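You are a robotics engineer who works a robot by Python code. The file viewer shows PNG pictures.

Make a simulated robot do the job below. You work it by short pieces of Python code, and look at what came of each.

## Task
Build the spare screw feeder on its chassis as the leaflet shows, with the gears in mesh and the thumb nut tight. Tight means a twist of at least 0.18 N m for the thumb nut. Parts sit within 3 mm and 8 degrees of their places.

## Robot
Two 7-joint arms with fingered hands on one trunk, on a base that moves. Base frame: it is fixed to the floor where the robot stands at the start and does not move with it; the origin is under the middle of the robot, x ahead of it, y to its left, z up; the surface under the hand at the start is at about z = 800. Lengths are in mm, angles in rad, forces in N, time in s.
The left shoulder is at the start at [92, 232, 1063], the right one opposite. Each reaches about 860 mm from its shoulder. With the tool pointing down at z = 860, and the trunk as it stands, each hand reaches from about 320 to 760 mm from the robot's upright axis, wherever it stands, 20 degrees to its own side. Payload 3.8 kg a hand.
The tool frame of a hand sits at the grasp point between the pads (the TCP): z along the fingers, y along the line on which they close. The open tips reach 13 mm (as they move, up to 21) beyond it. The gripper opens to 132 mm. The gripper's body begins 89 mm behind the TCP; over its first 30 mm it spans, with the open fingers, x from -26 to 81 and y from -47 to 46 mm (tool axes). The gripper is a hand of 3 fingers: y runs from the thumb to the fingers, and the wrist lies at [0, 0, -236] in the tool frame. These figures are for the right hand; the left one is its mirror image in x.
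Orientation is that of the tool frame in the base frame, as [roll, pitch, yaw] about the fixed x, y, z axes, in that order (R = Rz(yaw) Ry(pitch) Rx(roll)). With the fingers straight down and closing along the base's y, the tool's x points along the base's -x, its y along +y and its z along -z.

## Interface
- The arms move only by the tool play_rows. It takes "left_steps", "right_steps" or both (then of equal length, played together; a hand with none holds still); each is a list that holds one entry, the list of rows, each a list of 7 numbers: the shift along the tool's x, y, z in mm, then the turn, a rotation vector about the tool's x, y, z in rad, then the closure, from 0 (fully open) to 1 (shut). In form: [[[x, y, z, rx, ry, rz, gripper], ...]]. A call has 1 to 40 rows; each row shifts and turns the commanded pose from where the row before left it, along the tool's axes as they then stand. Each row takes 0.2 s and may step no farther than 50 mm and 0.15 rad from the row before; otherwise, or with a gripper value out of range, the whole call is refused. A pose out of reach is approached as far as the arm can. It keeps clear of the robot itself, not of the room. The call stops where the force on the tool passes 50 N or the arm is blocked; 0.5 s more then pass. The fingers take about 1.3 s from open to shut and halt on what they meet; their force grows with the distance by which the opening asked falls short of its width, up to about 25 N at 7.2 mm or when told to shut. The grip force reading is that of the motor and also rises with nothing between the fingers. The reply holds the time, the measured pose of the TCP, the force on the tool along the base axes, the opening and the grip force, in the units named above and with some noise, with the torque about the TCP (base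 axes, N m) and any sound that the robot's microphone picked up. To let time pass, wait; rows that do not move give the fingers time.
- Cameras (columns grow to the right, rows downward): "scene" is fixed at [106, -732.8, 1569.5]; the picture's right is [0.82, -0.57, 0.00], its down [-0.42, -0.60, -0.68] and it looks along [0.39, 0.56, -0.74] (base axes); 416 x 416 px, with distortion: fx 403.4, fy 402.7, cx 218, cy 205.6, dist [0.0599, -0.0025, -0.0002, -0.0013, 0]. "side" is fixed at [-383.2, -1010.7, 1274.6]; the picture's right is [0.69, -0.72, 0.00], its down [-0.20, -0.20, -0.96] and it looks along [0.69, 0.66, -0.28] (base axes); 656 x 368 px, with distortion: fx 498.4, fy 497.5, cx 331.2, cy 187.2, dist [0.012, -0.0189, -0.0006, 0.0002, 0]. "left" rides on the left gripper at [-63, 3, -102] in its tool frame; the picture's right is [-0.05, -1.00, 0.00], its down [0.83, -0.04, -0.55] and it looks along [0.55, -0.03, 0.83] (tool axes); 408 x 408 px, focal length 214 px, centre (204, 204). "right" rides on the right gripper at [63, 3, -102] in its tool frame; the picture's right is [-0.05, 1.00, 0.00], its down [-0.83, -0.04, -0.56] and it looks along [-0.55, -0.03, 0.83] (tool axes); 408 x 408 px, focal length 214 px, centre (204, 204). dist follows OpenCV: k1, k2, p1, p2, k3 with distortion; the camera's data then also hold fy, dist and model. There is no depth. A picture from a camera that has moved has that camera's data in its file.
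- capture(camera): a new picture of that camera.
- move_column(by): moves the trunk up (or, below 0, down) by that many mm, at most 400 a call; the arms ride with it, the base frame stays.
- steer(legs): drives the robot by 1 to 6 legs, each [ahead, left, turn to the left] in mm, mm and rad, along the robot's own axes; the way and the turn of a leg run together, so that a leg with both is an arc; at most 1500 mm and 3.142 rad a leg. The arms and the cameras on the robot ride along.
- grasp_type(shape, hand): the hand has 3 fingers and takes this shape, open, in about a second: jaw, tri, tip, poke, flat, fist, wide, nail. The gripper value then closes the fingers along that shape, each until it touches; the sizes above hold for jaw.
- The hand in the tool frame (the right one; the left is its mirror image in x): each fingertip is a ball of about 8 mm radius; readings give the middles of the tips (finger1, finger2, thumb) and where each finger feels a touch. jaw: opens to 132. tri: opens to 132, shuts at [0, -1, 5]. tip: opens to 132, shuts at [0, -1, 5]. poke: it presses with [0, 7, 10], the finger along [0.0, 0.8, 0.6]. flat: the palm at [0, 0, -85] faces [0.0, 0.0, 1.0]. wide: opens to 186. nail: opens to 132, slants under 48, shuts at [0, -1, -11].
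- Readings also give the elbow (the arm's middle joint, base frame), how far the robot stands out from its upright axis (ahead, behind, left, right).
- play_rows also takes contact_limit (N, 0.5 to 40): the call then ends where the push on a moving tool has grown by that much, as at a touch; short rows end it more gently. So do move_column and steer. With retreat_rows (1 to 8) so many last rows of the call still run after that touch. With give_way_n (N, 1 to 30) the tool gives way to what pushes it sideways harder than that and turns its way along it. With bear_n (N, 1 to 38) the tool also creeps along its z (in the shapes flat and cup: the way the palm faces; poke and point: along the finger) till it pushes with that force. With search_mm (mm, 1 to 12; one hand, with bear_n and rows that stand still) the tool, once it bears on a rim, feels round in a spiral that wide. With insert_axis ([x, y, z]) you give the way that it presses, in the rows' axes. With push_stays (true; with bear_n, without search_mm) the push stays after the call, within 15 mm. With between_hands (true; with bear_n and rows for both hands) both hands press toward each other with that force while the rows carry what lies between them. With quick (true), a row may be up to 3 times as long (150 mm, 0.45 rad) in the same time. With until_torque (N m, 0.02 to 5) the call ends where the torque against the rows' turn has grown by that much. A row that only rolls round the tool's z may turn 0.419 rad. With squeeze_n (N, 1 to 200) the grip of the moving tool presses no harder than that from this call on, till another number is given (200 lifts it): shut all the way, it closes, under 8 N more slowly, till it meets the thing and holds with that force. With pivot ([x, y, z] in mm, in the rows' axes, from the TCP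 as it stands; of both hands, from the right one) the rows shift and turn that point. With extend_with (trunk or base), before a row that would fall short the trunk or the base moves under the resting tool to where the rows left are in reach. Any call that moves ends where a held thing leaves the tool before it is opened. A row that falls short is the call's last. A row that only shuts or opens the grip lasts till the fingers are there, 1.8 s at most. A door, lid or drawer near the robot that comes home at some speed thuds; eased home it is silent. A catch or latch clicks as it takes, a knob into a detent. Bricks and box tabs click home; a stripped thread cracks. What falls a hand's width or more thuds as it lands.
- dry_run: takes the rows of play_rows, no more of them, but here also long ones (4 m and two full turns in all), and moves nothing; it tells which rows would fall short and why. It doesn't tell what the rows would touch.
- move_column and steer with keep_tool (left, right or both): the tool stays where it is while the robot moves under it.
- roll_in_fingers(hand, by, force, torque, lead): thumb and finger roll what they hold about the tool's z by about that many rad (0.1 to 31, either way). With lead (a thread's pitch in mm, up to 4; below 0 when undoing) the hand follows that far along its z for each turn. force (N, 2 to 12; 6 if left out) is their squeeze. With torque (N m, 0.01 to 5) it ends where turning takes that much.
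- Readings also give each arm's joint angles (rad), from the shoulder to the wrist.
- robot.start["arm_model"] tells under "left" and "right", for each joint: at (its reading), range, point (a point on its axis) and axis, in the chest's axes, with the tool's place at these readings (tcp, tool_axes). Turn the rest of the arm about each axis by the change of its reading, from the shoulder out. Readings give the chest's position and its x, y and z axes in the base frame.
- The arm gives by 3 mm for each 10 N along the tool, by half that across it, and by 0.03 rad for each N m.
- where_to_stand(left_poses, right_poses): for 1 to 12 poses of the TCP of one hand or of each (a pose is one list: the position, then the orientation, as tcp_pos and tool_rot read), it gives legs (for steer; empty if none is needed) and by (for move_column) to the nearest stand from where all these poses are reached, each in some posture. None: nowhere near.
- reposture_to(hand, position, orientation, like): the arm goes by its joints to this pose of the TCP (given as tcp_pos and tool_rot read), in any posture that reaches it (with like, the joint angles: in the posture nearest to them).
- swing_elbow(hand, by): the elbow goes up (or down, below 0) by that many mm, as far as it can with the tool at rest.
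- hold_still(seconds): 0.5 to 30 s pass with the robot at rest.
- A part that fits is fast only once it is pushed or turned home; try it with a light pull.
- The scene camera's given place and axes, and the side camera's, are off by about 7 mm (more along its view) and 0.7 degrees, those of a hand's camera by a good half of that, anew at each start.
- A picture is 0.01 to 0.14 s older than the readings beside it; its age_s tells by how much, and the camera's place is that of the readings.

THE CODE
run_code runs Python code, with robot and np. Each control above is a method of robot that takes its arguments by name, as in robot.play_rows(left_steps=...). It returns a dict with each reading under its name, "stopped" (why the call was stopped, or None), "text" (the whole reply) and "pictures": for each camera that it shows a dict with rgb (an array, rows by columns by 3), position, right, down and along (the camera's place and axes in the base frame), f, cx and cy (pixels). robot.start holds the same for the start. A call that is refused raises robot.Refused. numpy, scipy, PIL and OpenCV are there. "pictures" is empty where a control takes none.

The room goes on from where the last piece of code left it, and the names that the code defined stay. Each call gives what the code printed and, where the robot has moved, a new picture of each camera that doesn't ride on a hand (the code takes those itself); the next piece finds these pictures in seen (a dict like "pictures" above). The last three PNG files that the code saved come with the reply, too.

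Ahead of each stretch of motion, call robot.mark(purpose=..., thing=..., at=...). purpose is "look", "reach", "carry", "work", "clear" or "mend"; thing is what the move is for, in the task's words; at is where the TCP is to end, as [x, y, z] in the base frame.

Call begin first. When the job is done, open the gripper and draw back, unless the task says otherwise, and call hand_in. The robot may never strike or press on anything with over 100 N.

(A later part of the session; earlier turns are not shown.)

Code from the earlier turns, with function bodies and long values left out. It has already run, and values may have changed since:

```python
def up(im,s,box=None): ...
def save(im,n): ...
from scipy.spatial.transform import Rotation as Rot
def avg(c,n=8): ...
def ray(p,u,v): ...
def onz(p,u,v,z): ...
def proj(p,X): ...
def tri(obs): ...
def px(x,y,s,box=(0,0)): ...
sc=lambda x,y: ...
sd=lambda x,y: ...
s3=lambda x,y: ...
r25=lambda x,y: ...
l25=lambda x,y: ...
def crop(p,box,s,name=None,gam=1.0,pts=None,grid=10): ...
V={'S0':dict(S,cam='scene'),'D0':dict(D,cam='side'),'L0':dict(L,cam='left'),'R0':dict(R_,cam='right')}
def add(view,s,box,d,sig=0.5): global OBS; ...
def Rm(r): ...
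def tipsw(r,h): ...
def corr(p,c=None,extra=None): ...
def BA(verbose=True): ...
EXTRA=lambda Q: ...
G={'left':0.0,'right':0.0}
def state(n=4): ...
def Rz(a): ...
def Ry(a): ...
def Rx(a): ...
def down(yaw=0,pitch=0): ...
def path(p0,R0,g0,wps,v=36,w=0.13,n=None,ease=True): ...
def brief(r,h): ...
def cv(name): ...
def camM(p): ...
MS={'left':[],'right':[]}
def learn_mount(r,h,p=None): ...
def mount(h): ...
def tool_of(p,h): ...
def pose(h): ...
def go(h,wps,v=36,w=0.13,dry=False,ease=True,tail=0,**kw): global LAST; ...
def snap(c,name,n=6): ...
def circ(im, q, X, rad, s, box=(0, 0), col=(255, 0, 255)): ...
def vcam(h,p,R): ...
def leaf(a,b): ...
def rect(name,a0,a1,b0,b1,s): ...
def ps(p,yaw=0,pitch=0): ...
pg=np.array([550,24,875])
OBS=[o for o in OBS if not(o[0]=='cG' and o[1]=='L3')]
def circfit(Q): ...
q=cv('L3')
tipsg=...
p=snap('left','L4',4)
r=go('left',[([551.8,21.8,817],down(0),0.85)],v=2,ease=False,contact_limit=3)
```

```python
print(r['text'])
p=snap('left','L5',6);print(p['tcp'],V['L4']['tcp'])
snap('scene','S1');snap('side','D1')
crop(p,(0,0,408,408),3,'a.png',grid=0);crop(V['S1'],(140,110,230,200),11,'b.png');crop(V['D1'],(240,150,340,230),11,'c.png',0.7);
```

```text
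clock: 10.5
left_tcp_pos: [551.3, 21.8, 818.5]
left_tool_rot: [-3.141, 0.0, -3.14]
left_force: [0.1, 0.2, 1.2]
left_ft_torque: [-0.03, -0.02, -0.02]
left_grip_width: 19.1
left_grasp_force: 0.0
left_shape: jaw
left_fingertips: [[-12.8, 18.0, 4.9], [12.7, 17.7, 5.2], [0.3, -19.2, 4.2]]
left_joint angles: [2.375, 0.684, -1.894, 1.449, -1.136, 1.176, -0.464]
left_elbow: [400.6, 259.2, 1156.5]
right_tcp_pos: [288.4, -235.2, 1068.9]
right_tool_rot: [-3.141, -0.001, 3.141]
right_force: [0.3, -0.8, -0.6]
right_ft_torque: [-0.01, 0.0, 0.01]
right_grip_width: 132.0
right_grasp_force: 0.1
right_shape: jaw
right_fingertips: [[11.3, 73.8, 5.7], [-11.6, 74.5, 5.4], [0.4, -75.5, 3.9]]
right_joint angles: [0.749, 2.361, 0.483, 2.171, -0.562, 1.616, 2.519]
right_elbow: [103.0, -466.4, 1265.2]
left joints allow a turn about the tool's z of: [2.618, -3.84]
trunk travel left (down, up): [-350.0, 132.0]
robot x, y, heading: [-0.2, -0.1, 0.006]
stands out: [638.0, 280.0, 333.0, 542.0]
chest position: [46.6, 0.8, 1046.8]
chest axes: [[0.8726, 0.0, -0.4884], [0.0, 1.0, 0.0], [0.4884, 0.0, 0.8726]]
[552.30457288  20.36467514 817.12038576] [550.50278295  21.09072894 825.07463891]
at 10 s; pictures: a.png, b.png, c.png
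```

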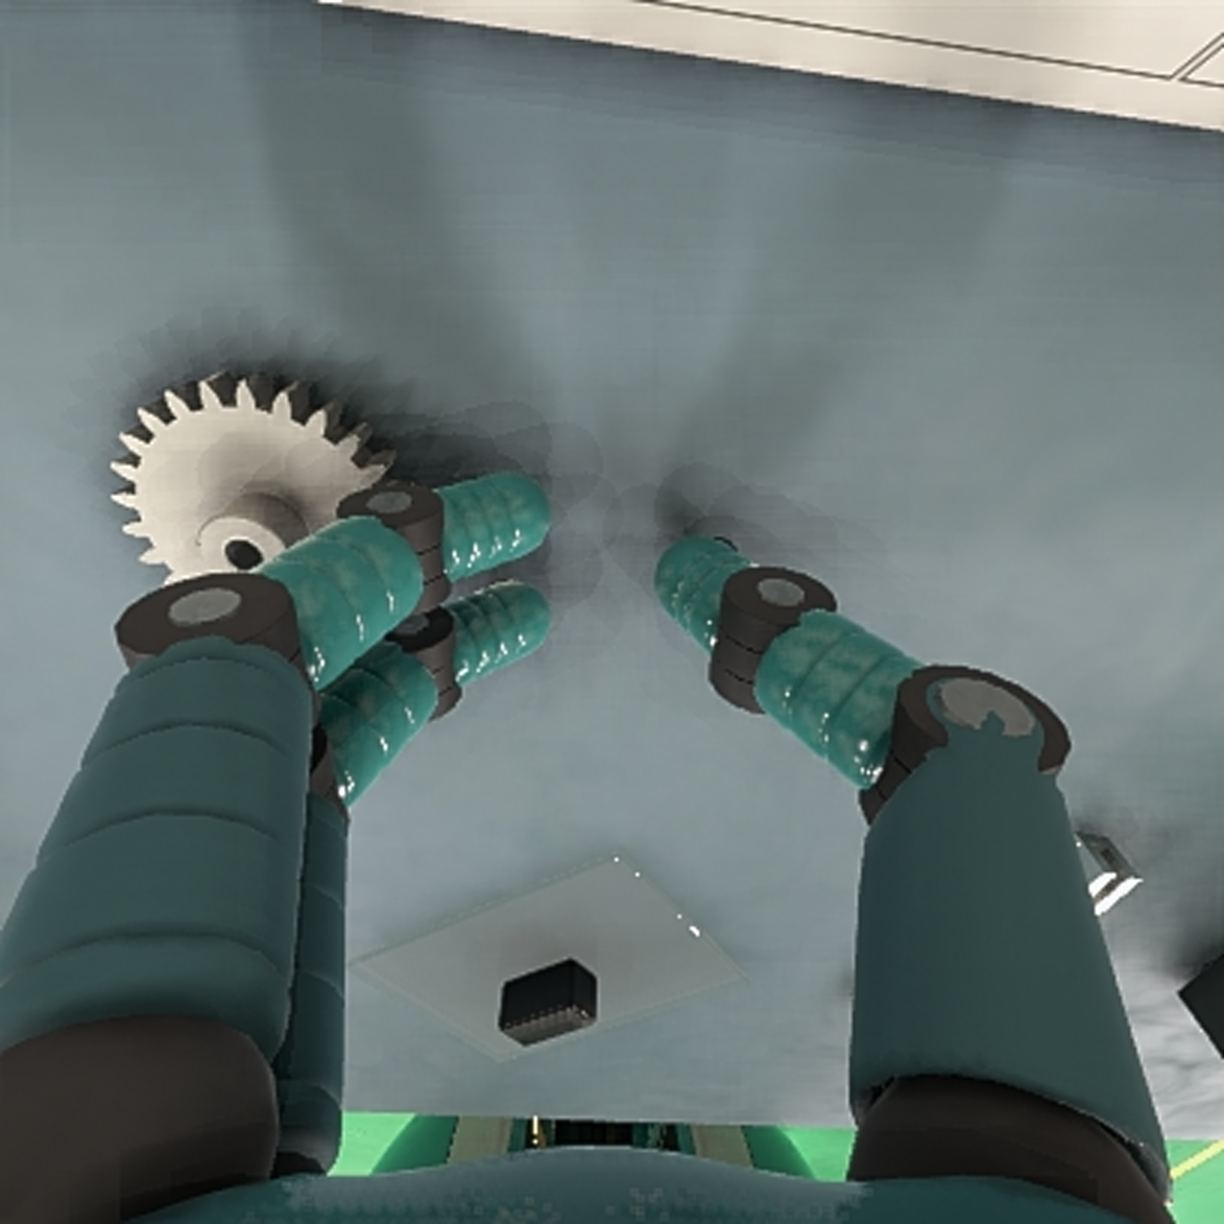

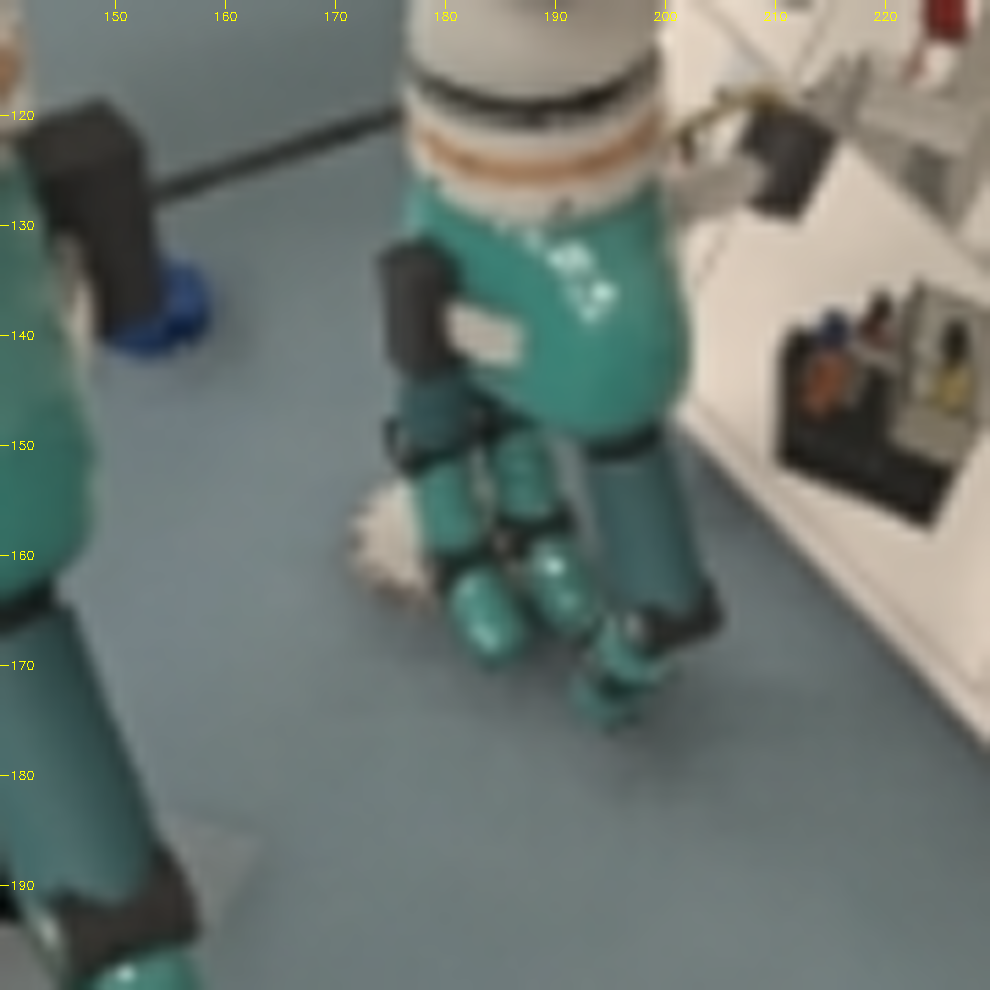

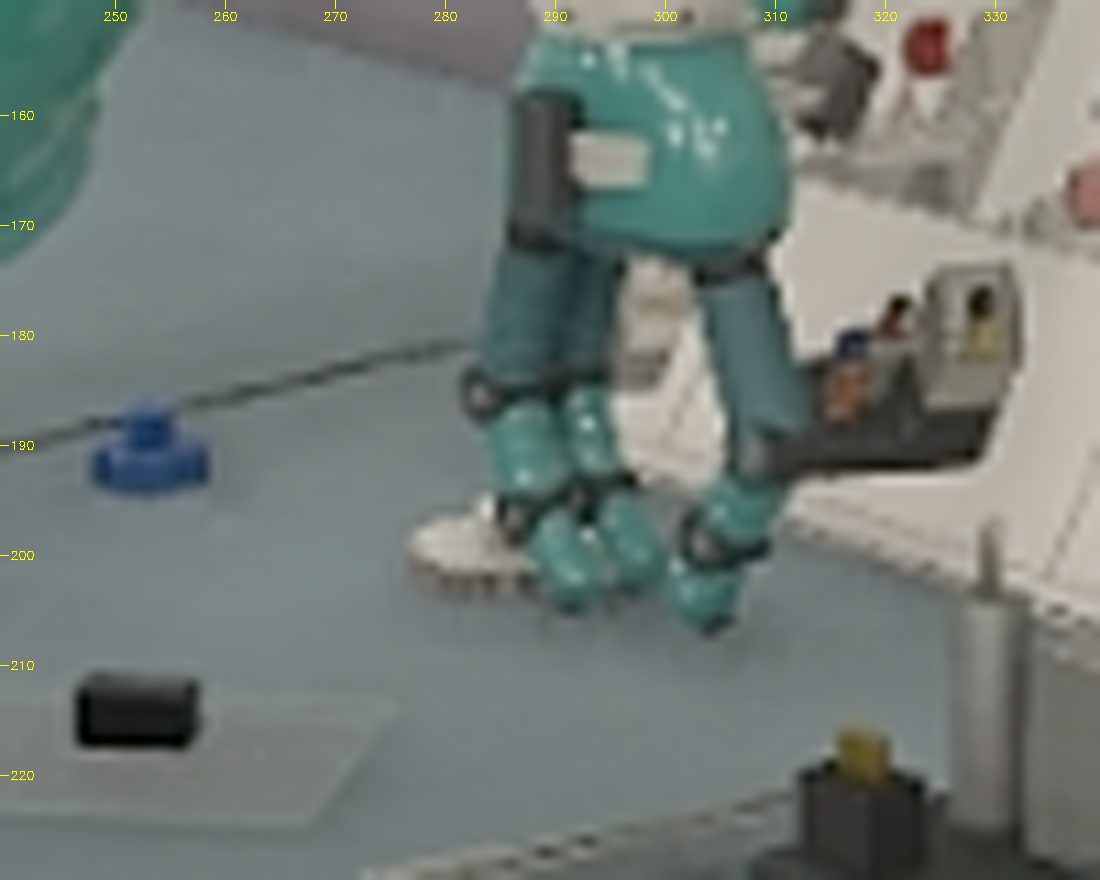

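```python
for h in MS:
    for t,M in MS[h]: print(h,t.round(2),np.degrees(Rot.from_matrix(mount(h)[1].T@M).as_rotvec()).round(2))
print(r['pictures'].keys())
for k,p in r['pictures'].items(): print(k,p['position'],p.get('age_s'))
p=robot.capture(camera='left')['pictures']['left'];print(p['position'],p['along'],p['right'])
R=Rm(r['left_tool_rot']);print(R.T@(p['position']-r['left_tcp_pos']))
print(robot.dry_run(left_steps=[[[0,0,0,0,0,0,0.85]]])['text'])
q=cv('L5');print(onz(q,*px(243,553,3),817))
print(circfit([onz(q,*px(*a,3),807) for a in [(205,382),(168,392),(140,408),(120,434),(111,465),(111,499),(122,530),(244,382),(284,393),(322,413),(355,442),(388,467)]]))
```

```text
left [ -62.51    3.66 -101.6 ] [0.02 0.07 0.06]
left [ -62.1     4.36 -101.65] [ 0.07  0.01 -0.02]
left [ -61.32    2.13 -101.4 ] [-0.07  0.01 -0.03]
left [ -64.01    3.63 -101.91] [-0.02 -0.09 -0.  ]
right [  62.81    4.3  -102.64] [-0.01  0.   -0.  ]
right [  62.81    4.3  -102.54] [-0.02  0.03  0.  ]
right [  62.71    4.4  -102.74] [ 0.05 -0.03 -0.  ]
right [  62.81    4.3  -102.64] [-0.02 -0.   -0.  ]
dict_keys([])
[614.7  24.2 918.8] [-0.5527 -0.0313 -0.8327] [ 0.0545 -0.9985  0.0013]
[ -63.40374196    2.23957921 -100.30134491]
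every row is in reach
left fingertips at the last pose, as now bent (base frame): [[563.0, 40.0, 812.0], [539.0, 40.0, 812.0], [551.0, 3.0, 813.0]]
[555.68274858  85.85303357 817.        ]
(array([554.93,  85.94]), np.float64(28.1), 0.34)
at 10 s; pictures: scene, side
```

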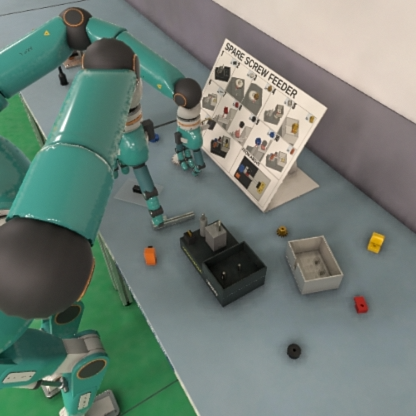

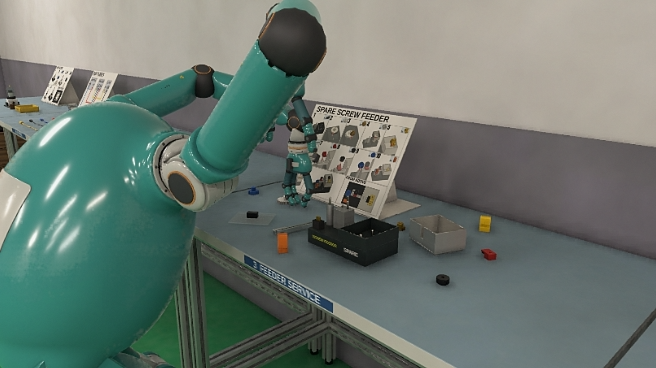

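```python
_mR={h:mount(h)[1] for h in MS}
def mount(h): return np.array([-63.,3,-102]) if h=='left' else np.array([63.,3,-102]), _mR[h]
for k in V:
    if V[k]['cam'] in('left','right'): V[k]['tcp'],V[k]['R']=tool_of(V[k],V[k]['cam'])
robot.mark(purpose='mend',thing='white gear',at=[555,85,868])
r=go('left',[([552,30,855],None,None),([555,85,868],down(0),None)],v=25)
r=robot.grasp_type(shape='tri',hand='left');G['left']=0;LAST=r;brief(r,'left');print(r['left_fingertips'])
r=robot.play_rows(left_steps=[[[0,0,0,0,0,0,0.78]]],squeeze_n=10);G['left']=0.78;LAST=r;brief(r,'left');print(r['left_fingertips'])
p=snap('left','L6',6)
crop(p,(100,80,310,270),6,'a.png',1.2);
```

```text
t 11.8 stopped: None | left [553.2, 85.2, 869.2] [-3.139, 0.002, -3.14] F [0.3, 0.6, -0.4] T [-0.03, 0.01, 0.02] w 19.2 gf 0.1 j [2.429, 0.887, -1.868, 1.545, -1.126, 1.267, -0.548]
    left joints allow a turn about the tool's z of: [2.443, -3.84]
t 12.7 stopped: None | left [554.3, 86.1, 869.4] [-3.141, 0.002, -3.14] F [-0.8, -0.6, 0.1] T [-0.01, 0.01, 0.02] w 122.3 gf 0.1 j [2.431, 0.885, -1.868, 1.543, -1.126, 1.269, -0.548]
[[-11.9, 72.7, 5.7], [12.2, 72.2, 6.0], [-0.4, -71.1, 5.6]]
t 15.5 stopped: None | left [554.3, 86.1, 869.4] [-3.139, 0.002, -3.14] F [-0.6, -0.3, -0.6] T [0.06, 0.03, 0.0] w 29.6 gf 0.1 j [2.431, 0.885, -1.868, 1.543, -1.126, 1.269, -0.548]
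    left_mean force: [-0.25, -0.01, 0.04]
    left joints allow a turn about the tool's z of: [2.443, -3.84]
[[-12.0, 22.4, 4.8], [12.1, 22.0, 5.1], [-0.4, -24.1, 4.2]]
at 16 s; pictures: scene, side, a.png
```

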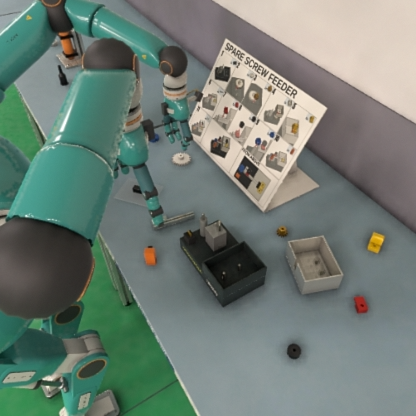

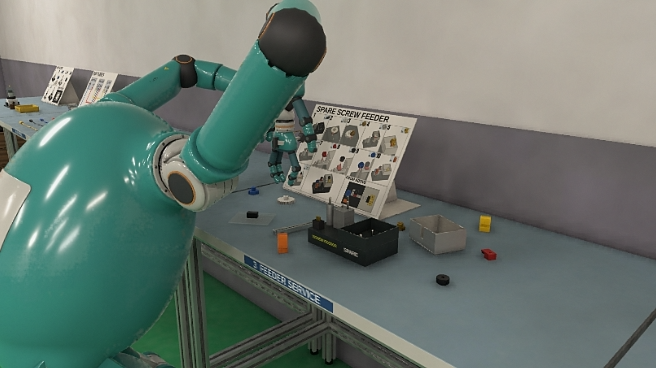

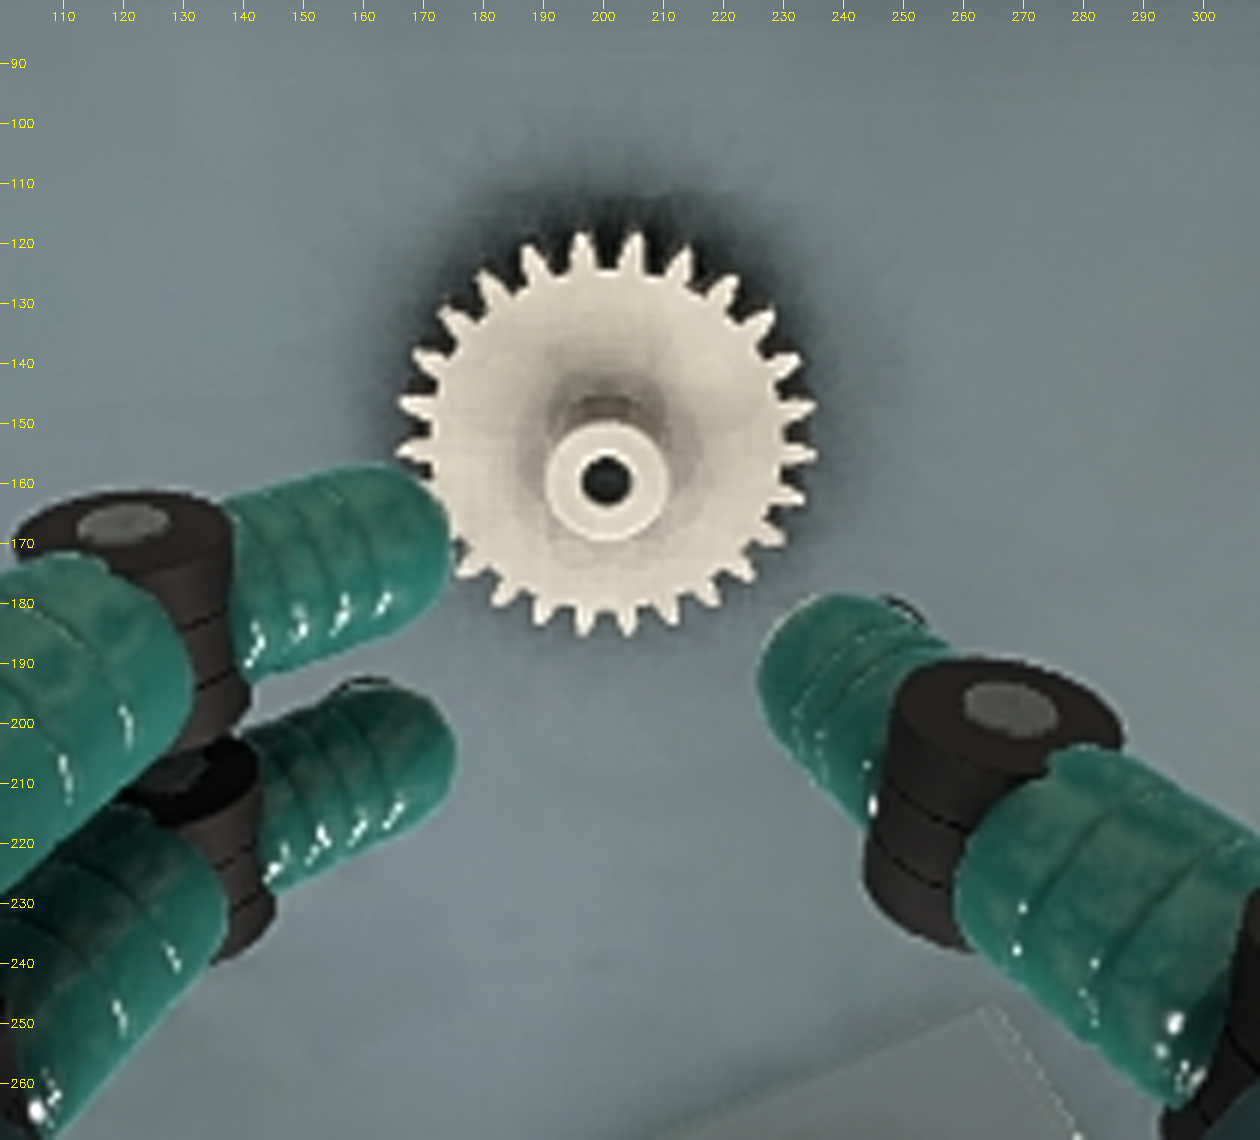

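```python
q=cv('L6');g=onz(q,*px(607,481,6,(100,80)),817);print(g,V['L6']['tcp'])
tg=[(583,232),(637,233),(688,249),(734,276),(772,311),(799,355),(815,406),(814,456),(803,501),(782,543),(752,579),(716,605),(673,624),(627,635),(583,635),(537,623),(495,604),(459,576),(397,453),(400,401),(416,350),(441,308),(479,271),(527,246)]
for z in (806,807,808):print(circfit([onz(q,*px(*a,6,(100,80)),z) for a in tg]))
tgt=np.array([g[0],g[1]-2.0,0])
robot.mark(purpose='reach',thing='white gear',at=(tgt+[0,0,820]).tolist())
r=go('left',[(tgt+[0,0,828],down(0),None)],v=14);print(r['left_fingertips'])
p=snap('left','L7',4);print(p['tcp'],onz(cv('L7'),201,180,817))
crop(p,(100,80,310,270),6,'a.png',1.2);
```

```text
[554.3580796   86.80610274 817.        ] [554.35307257  86.13332668 870.0340394 ]
(array([554.17,  87.03]), np.float64(28.15), 0.11)
(array([554.54,  87.04]), np.float64(27.99), 0.11)
(array([554.92,  87.04]), np.float64(27.82), 0.11)
t 16.9 stopped: None | left [553.1, 85.1, 827.6] [-3.141, 0.0, -3.14] F [0.4, 0.4, 0.1] T [-0.01, 0.0, 0.01] w 29.5 gf 0.0 j [2.379, 0.853, -1.911, 1.553, -1.162, 1.182, -0.529]
    left joints allow a turn about the tool's z of: [2.443, -3.84]
[[-12.0, 23.0, 4.9], [12.2, 22.8, 5.4], [-0.4, -24.1, 4.2]]
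[555.49974033  85.02762241 827.21179308] [560.08980521  85.26896691 817.        ]
at 17 s; pictures: scene, side, a.png
```

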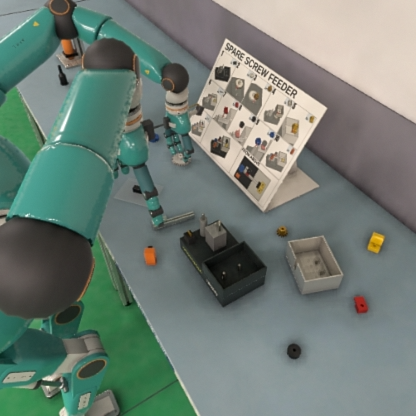

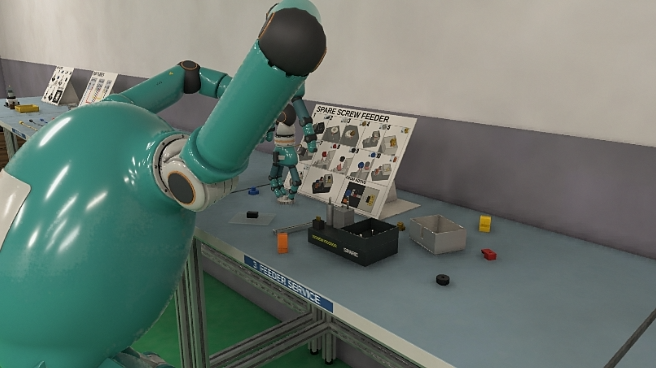

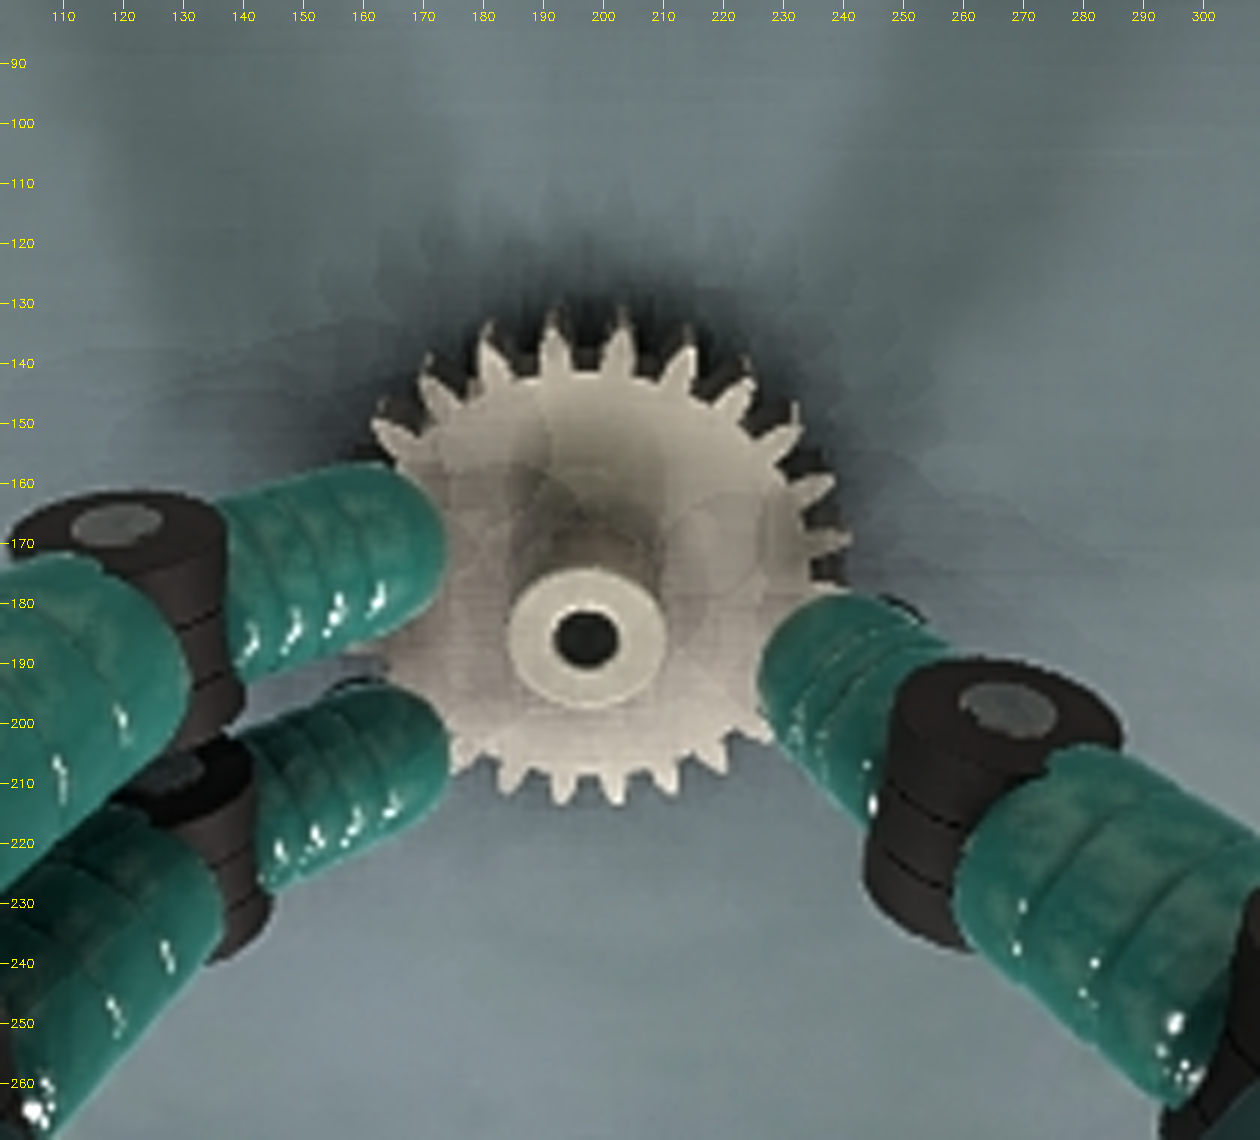

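```python
def intool(name,X): p=V[name];return p['R'].T@(np.array(X)-p['tcp'])
g=onz(cv('L7'),*px(586,640,6,(100,80)),817);print(g,intool('L7',g))
def rel(h,rows,**kw):
    global LAST
    rows=[[float(x) for x in r] for r in rows]
    r=robot.play_rows(**{h+'_steps':[rows]},**kw);G[h]=rows[-1][6];LAST=r;brief(r,h);return r
r=rel('left',[[0,0,2,0,0,0,0.78]]*5,contact_limit=2.5);print(r['left_fingertips'],pose('left')[0])
```

```text
[555.79412994  87.30747344 817.        ] [-0.30092186  2.30065786 10.20693506]
t 18.4 stopped: stopped in row 5 (left hand): the force on the tool changed by as much as was asked; the commanded pose now lies on the row's line, as far along as the tool got | left [554.3, 84.5, 822.8] [-3.141, 0.002, -3.14] F [0.1, -0.2, -0.2] T [-0.02, -0.02, 0.01] w 29.9 gf 0.1 j [2.37, 0.85, -1.913, 1.555, -1.169, 1.173, -0.525]
    left joints allow a turn about the tool's z of: [2.443, -3.84]
    stopped in row 5 (left hand): the force on the tool changed by as much as was asked; the commanded pose now lies on the row's line, as far along as the tool got
[[-12.0, 23.0, 4.9], [12.2, 22.8, 5.4], [-0.4, -24.1, 4.2]] [555.39354374  84.81560687 821.81274966]
at 18 s; pictures: scene, side
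```

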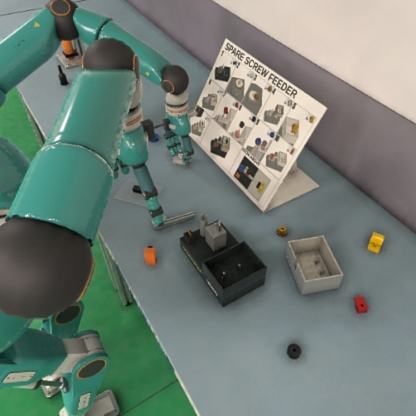

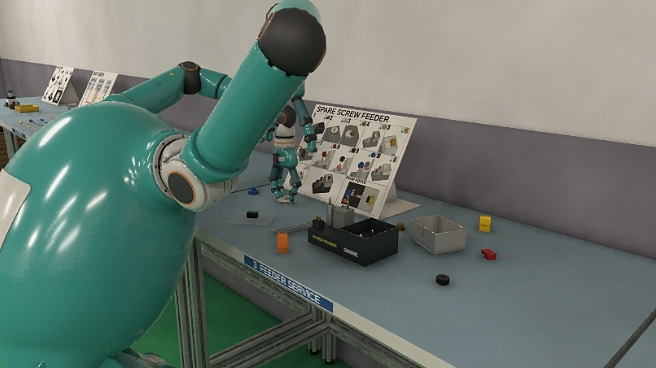

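```python
r=rel('left',[[0,0,0.6,0,0,0,0.82],[0,0,0,0,0,0,0.87],[0,0,0,0,0,0,0.92],[0,0,0,0,0,0,1.0]],squeeze_n=10);print(r['text'])
p=snap('left','L8',4);print(p['tcp'])
crop(p,(100,80,310,270),6,'a.png',1.2);
```

```text
t 21.1 stopped: None | left [554.3, 84.6, 822.7] [-3.141, 0.0, -3.14] F [0.5, -0.1, 0.8] T [-0.01, 0.02, 0.0] w 12.6 gf 7.1 j [2.37, 0.85, -1.913, 1.555, -1.169, 1.173, -0.525]
    left_mean force: [-0.06, -0.05, 0.16]
    left_touch: [[-7.5, 8.0, 5.2], [5.8, 7.2, 4.1], [-0.7, -4.1, 4.4]]
    left joints allow a turn about the tool's z of: [2.443, -3.84]
clock: 21.1
left_tcp_pos: [554.3, 84.6, 822.7]
left_tool_rot: [-3.141, 0.0, -3.14]
left_force: [0.5, -0.1, 0.8]
left_mean force: [-0.06, -0.05, 0.16]
left_ft_torque: [-0.01, 0.02, 0.0]
left_grip_width: 12.6
left_grasp_force: 7.1
left_shape: tri
left_fingertips: [[-12.2, 13.4, 4.5], [12.1, 12.0, 4.0], [0.3, -11.8, 2.6]]
left_touch: [[-7.5, 8.0, 5.2], [5.8, 7.2, 4.1], [-0.7, -4.1, 4.4]]
left_joint angles: [2.37, 0.85, -1.913, 1.555, -1.169, 1.173, -0.525]
left_elbow: [389.0, 314.3, 1164.0]
right_tcp_pos: [288.4, -235.1, 1068.9]
right_tool_rot: [-3.141, -0.001, 3.141]
right_force: [0.3, 0.2, 0.3]
right_mean force: [0.02, -0.08, -0.17]
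right_ft_torque: [-0.03, 0.0, -0.02]
right_grip_width: 132.0
right_grasp_force: 0.0
right_shape: jaw
right_fingertips: [[11.3, 73.8, 5.7], [-11.6, 74.5, 5.4], [0.4, -75.5, 3.9]]
right_joint angles: [0.747, 2.361, 0.483, 2.173, -0.562, 1.614, 2.519]
right_elbow: [103.0, -466.4, 1265.2]
left joints allow a turn about the tool's z of: [2.443, -3.84]
trunk travel left (down, up): [-348.0, 133.0]
robot x, y, heading: [-0.2, -0.1, 0.006]
stands out: [641.0, 280.0, 388.0, 542.0]
chest position: [46.5, 0.8, 1047.2]
chest axes: [[0.8729, 0.0, -0.4879], [0.0, 1.0, 0.0], [0.4879, 0.0, 0.8729]]
[555.49028012  84.98441147 821.81577537]
at 21 s; pictures: scene, side, a.png
```

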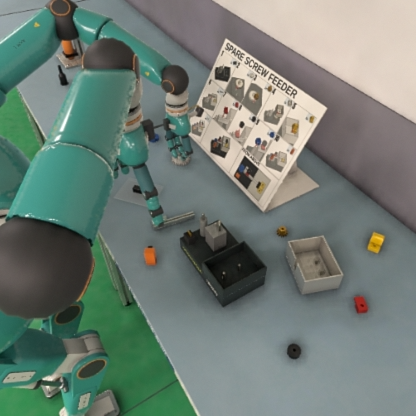

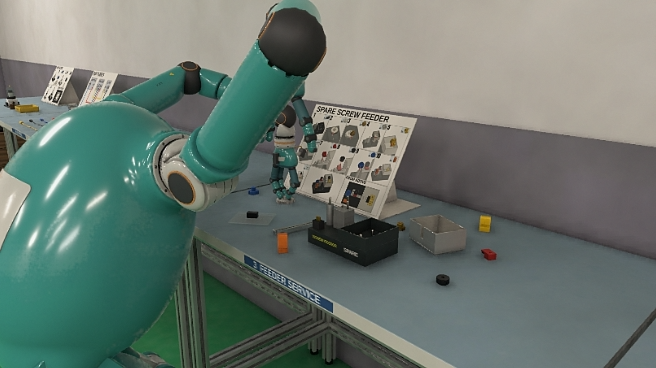

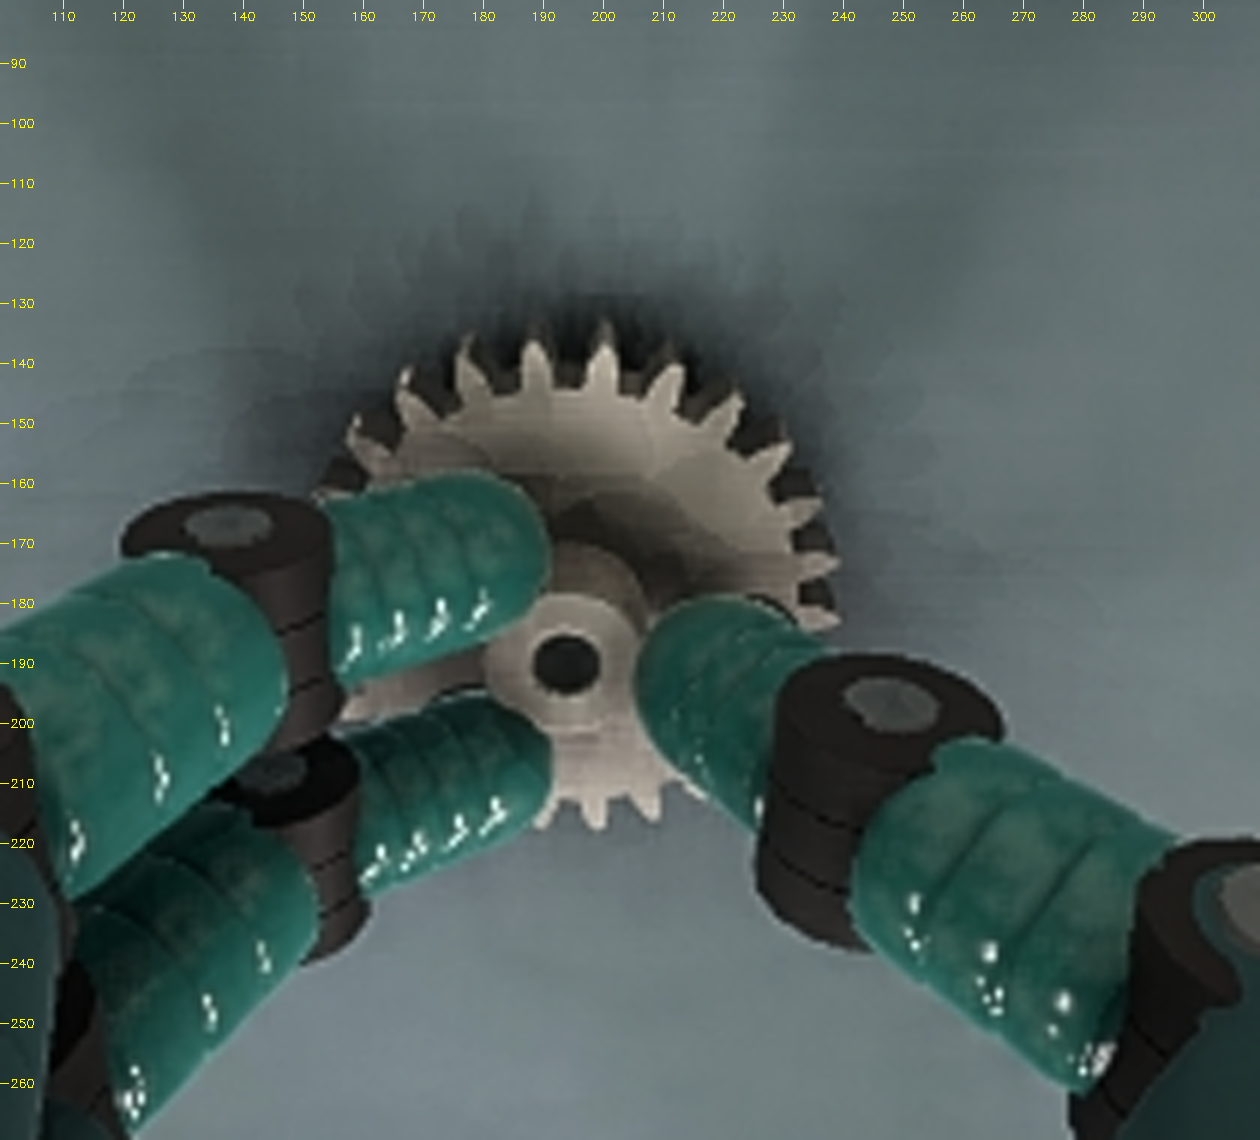

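```python
robot.mark(purpose='carry',thing='white gear',at=[555,85,850])
r=rel('left',[[0,0,-4,0,0,0,1],[0,0,-8,0,0,0,1],[0,0,-10,0,0,0,1],[0,0,-8,0,0,0,1]]);print(r['left_fingertips'])
p=snap('left','L9',4)
crop(p,(100,80,310,270),6,'a.png',1.2)
q=cv('R0')
print('edge',[onz(q,*px(*a,2.5),802).round(0) for a in[(20,180),(500,177),(1000,177)]])
print('toe',onz(q,*px(580,65,2.5),0).round(0),onz(q,*px(705,55,2.5),0).round(0))
print('knee R',[onz(q,*px(620,55,2.5),z).round(0) for z in(300,400,500,600)])
q=cv('L0');print('chest',[onz(q,*px(530,685,2.5),z).round(0) for z in(700,800,900)])
print('feet L0',onz(q,*px(445,578,2.5),0).round(0))
q=cv('S0');print('leg foot',onz(q,*px(380,912,3),0).round(0),'toe',onz(q,*px(358,1230,3),0).round(0))
print('knee',tri([(cv('R0'),*px(620,55,2.5)),(cv('S0'),*px(328,1075,3))]))
crop(V['R0'],(150,0,408,100),4,'b.png');
```

```text
t 22.3 stopped: None | left [554.7, 84.4, 852.9] [-3.139, 0.0, -3.14] F [-0.3, -0.2, -0.5] T [0.03, -0.03, 0.02] w 9.5 gf 7.3 j [2.409, 0.869, -1.885, 1.545, -1.14, 1.232, -0.543]
    left_touch: [[-7.5, 8.1, 4.5], [6.8, 6.4, 4.0], [-1.3, -3.6, 7.0]]
    left joints allow a turn about the tool's z of: [2.443, -3.84]
[[-11.8, 11.5, 5.6], [12.4, 11.5, 4.4], [-0.1, -10.9, 2.7]]
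edge [array([ 222., -516.,  802.]), array([ 236., -234.,  802.]), array([252.,  63., 802.])]
toe [110. -98.   0.] [108. 113.   0.]
knee R [array([132., -81., 300.]), array([142., -98., 400.]), array([ 153., -115.,  500.]), array([ 163., -132.,  600.])]
chest [array([ 13., -10., 700.]), array([138.,   2., 800.]), array([263.,  15., 900.])]
feet L0 [-441.  160.    0.]
leg foot [311. 239.   0.] toe [ 104. -133.    0.]
knee (array([137.73780213, -82.49206806, 290.04175944]), [array([-1. ,  2.9]), array([-2.4,  0.4])])
at 22 s; pictures: scene, side, a.png, b.png
```

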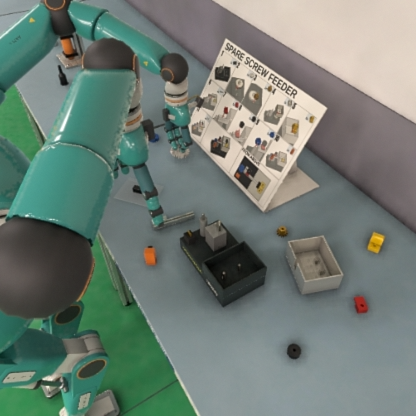

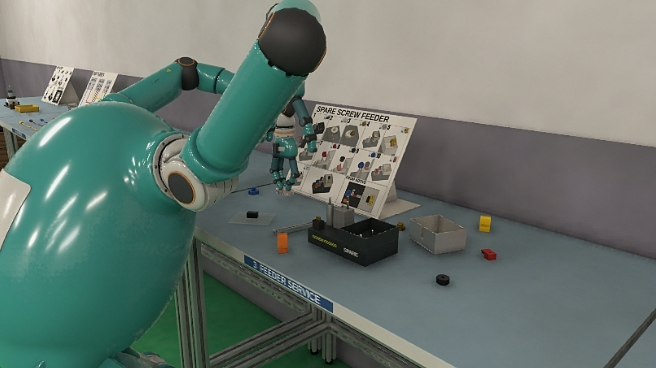

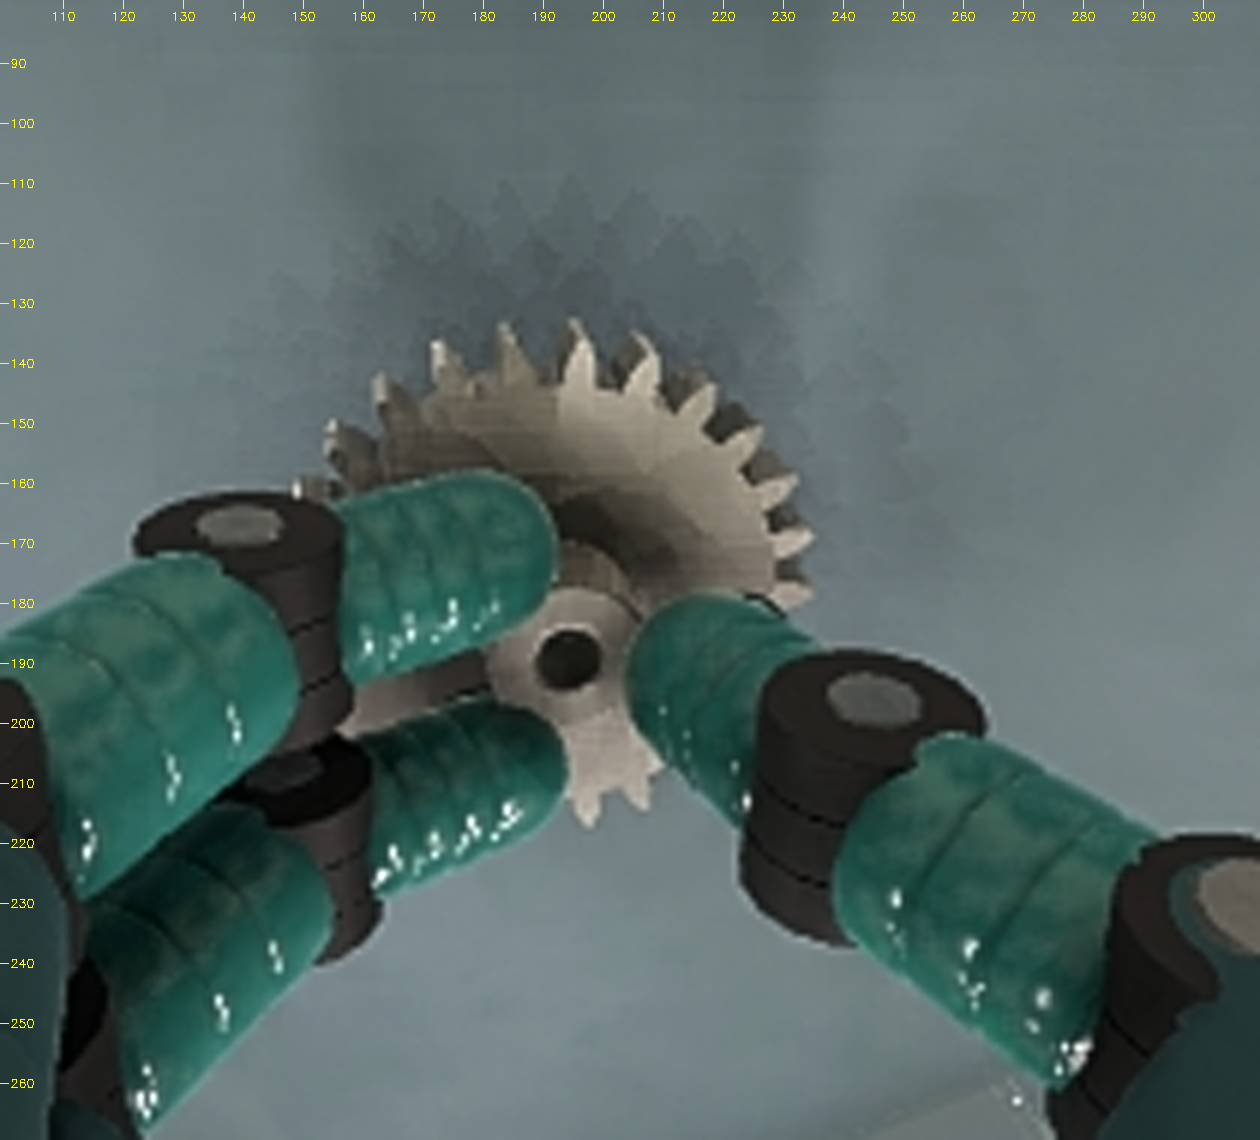

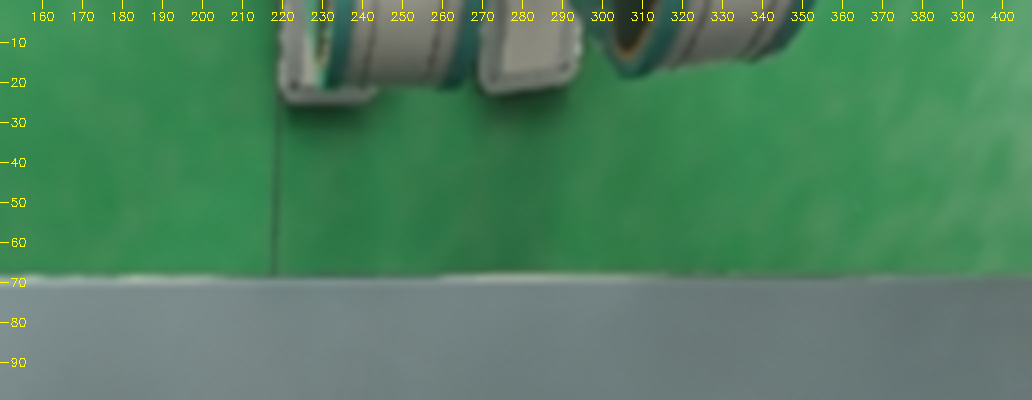

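```python
robot.mark(purpose='mend',thing='white gear',at=[555,84.5,821])
RG=down(0)@Rot.from_rotvec([-0.07,0,0]).as_matrix()
p0,_=pose('left')
r=go('left',[([p0[0],p0[1],826],RG,None)],v=9,squeeze_n=5)
r=rel('left',[[0,0,0,0,0,0,0.87]]);print(r['left_fingertips'])
p=snap('left','L10',4);print(p['tcp'])
crop(p,(100,80,310,270),6,'a.png',1.2);
```

```text
t 23.4 stopped: None | left [554.1, 84.5, 824.8] [3.069, 0.002, 3.135] F [-0.2, -0.6, -0.3] T [-0.01, 0.01, 0.02] w 7.8 gf 4.5 j [2.386, 0.805, -1.918, 1.527, -1.189, 1.236, -0.506]
    left_touch: [[-7.1, 8.0, 6.0], [5.7, 6.5, 5.5], [-1.3, -4.6, 6.1]]
    left joints allow a turn about the tool's z of: [2.443, -3.84]
t 24.4 stopped: None | left [554.1, 84.5, 825.0] [3.069, 0.002, 3.135] F [-0.7, 0.2, -0.3] T [-0.02, 0.01, -0.01] w 16.8 gf 0.0 j [2.386, 0.805, -1.918, 1.527, -1.189, 1.234, -0.506]
    left_mean force: [-0.14, 0.19, 0.11]
    left joints allow a turn about the tool's z of: [2.443, -3.84]
[[-12.3, 17.3, 4.9], [11.8, 15.0, 4.6], [0.2, -17.3, 4.3]]
[555.11242866  84.99274672 825.05356727]
at 24 s; pictures: scene, side, a.png
```

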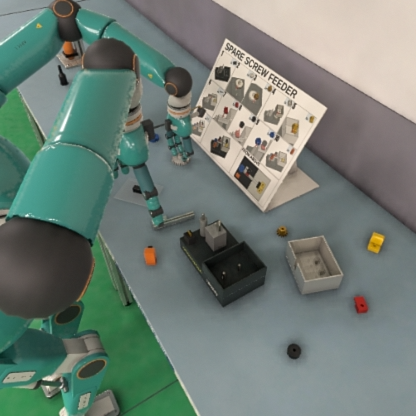

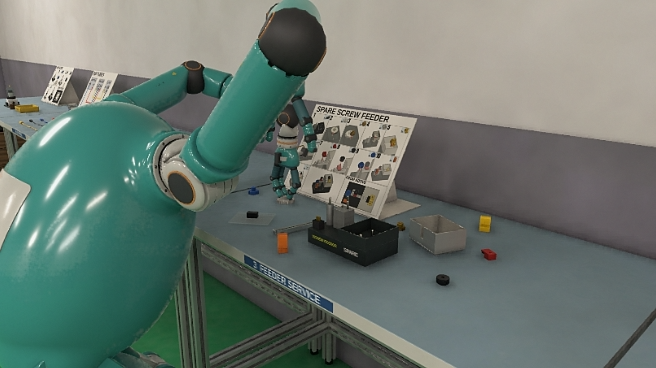

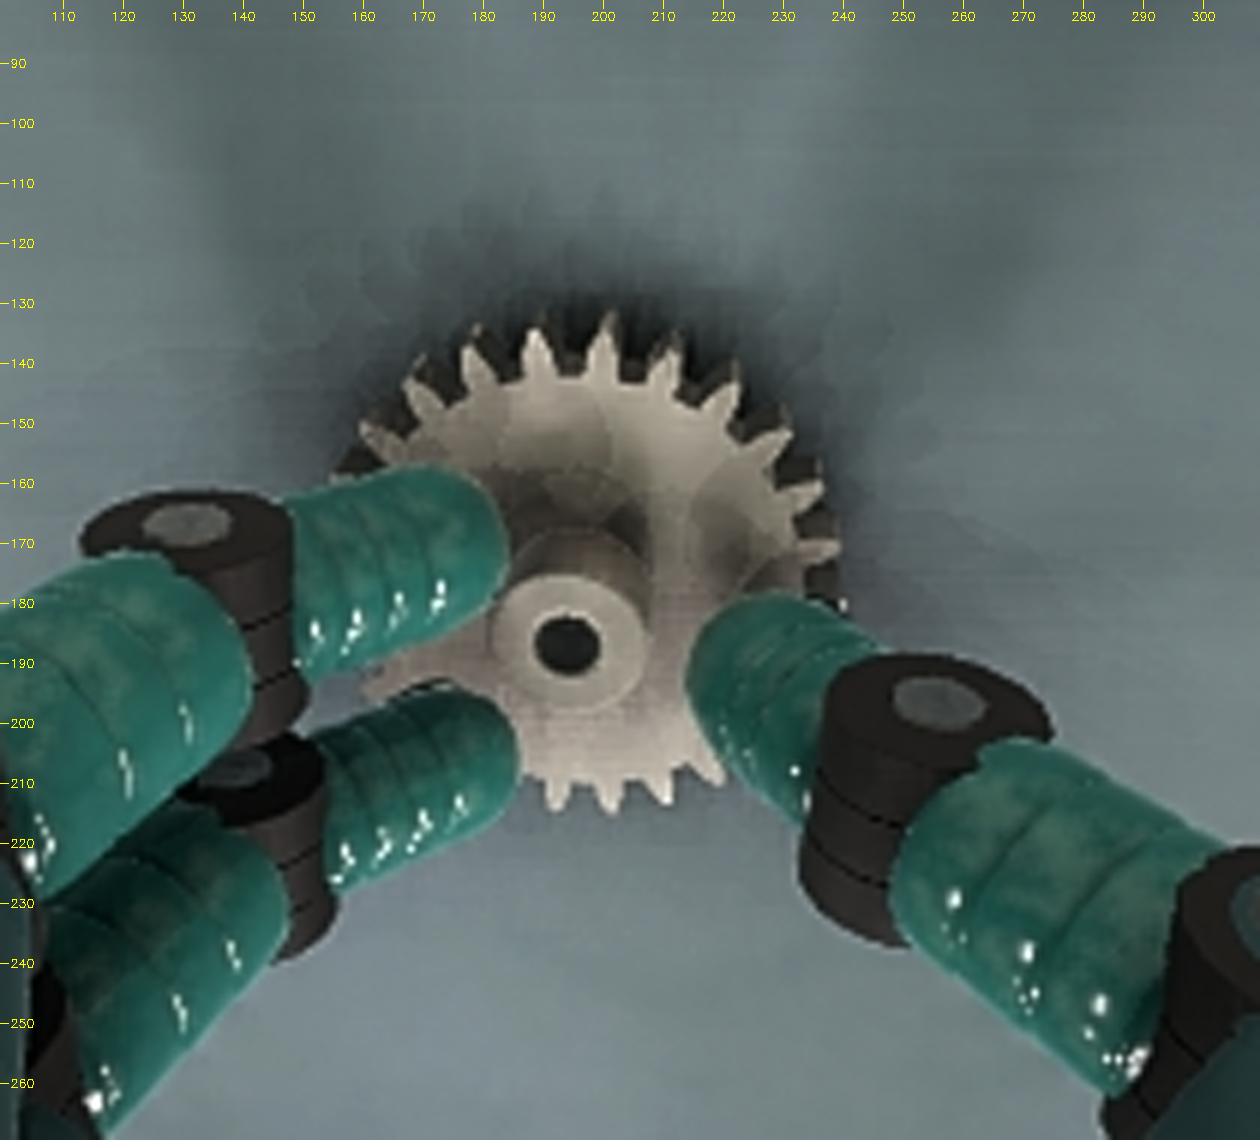

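```python
g=onz(cv('L10'),*px(567,645,6,(100,80)),817.6);print(g,intool('L10',g))
r=rel('left',[[0,0,2,0,0,0,0.87]]+[[0,0,0,0,0,0,0.87]]*4,bear_n=4);print(r['left_fingertips'],pose('left')[0])
r=rel('left',[[0,0,0,0,0,0,1]],bear_n=4,squeeze_n=8);print(r['left_fingertips'],pose('left')[0])
p=snap('left','L11',4)
crop(p,(100,80,310,270),6,'a.png',1.2);
```

```text
[556.1574508   89.66258742 817.6       ] [-0.9787351   4.12564295  7.77665071]
t 25.9 stopped: None | left [554.2, 84.9, 824.4] [3.074, 0.008, 3.135] F [0.0, 0.4, 6.2] T [-0.09, 0.02, -0.01] w 15.7 gf 0.1 j [2.381, 0.808, -1.916, 1.531, -1.192, 1.227, -0.504]
    left_mean force: [-0.1, -0.56, 5.06]
    left_touch: [-, -, [0.8, -19.0, 14.5]]
    left joints allow a turn about the tool's z of: [2.443, -3.84]
[[-12.3, 17.3, 4.9], [12.9, 17.3, 4.5], [0.2, -17.3, 4.3]] [553.97250824  84.86671999 823.4244875 ]
t 26.8 stopped: None | left [554.4, 84.4, 824.2] [3.072, 0.004, 3.134] F [-0.1, 0.1, 3.0] T [-0.02, 0.01, 0.01] w 6.1 gf 7.8 j [2.381, 0.805, -1.916, 1.527, -1.192, 1.229, -0.504]
    left_touch: [[-6.6, 8.9, 6.4], [6.2, 8.5, 5.9], [0.1, -8.9, 11.1]]
    left joints allow a turn about the tool's z of: [2.443, -3.84]
[[-11.9, 13.5, 4.7], [11.8, 12.3, 6.0], [0.0, -11.0, 3.5]] [555.48220407  83.56771644 823.39624512]
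at 27 s; pictures: scene, side, a.png
```

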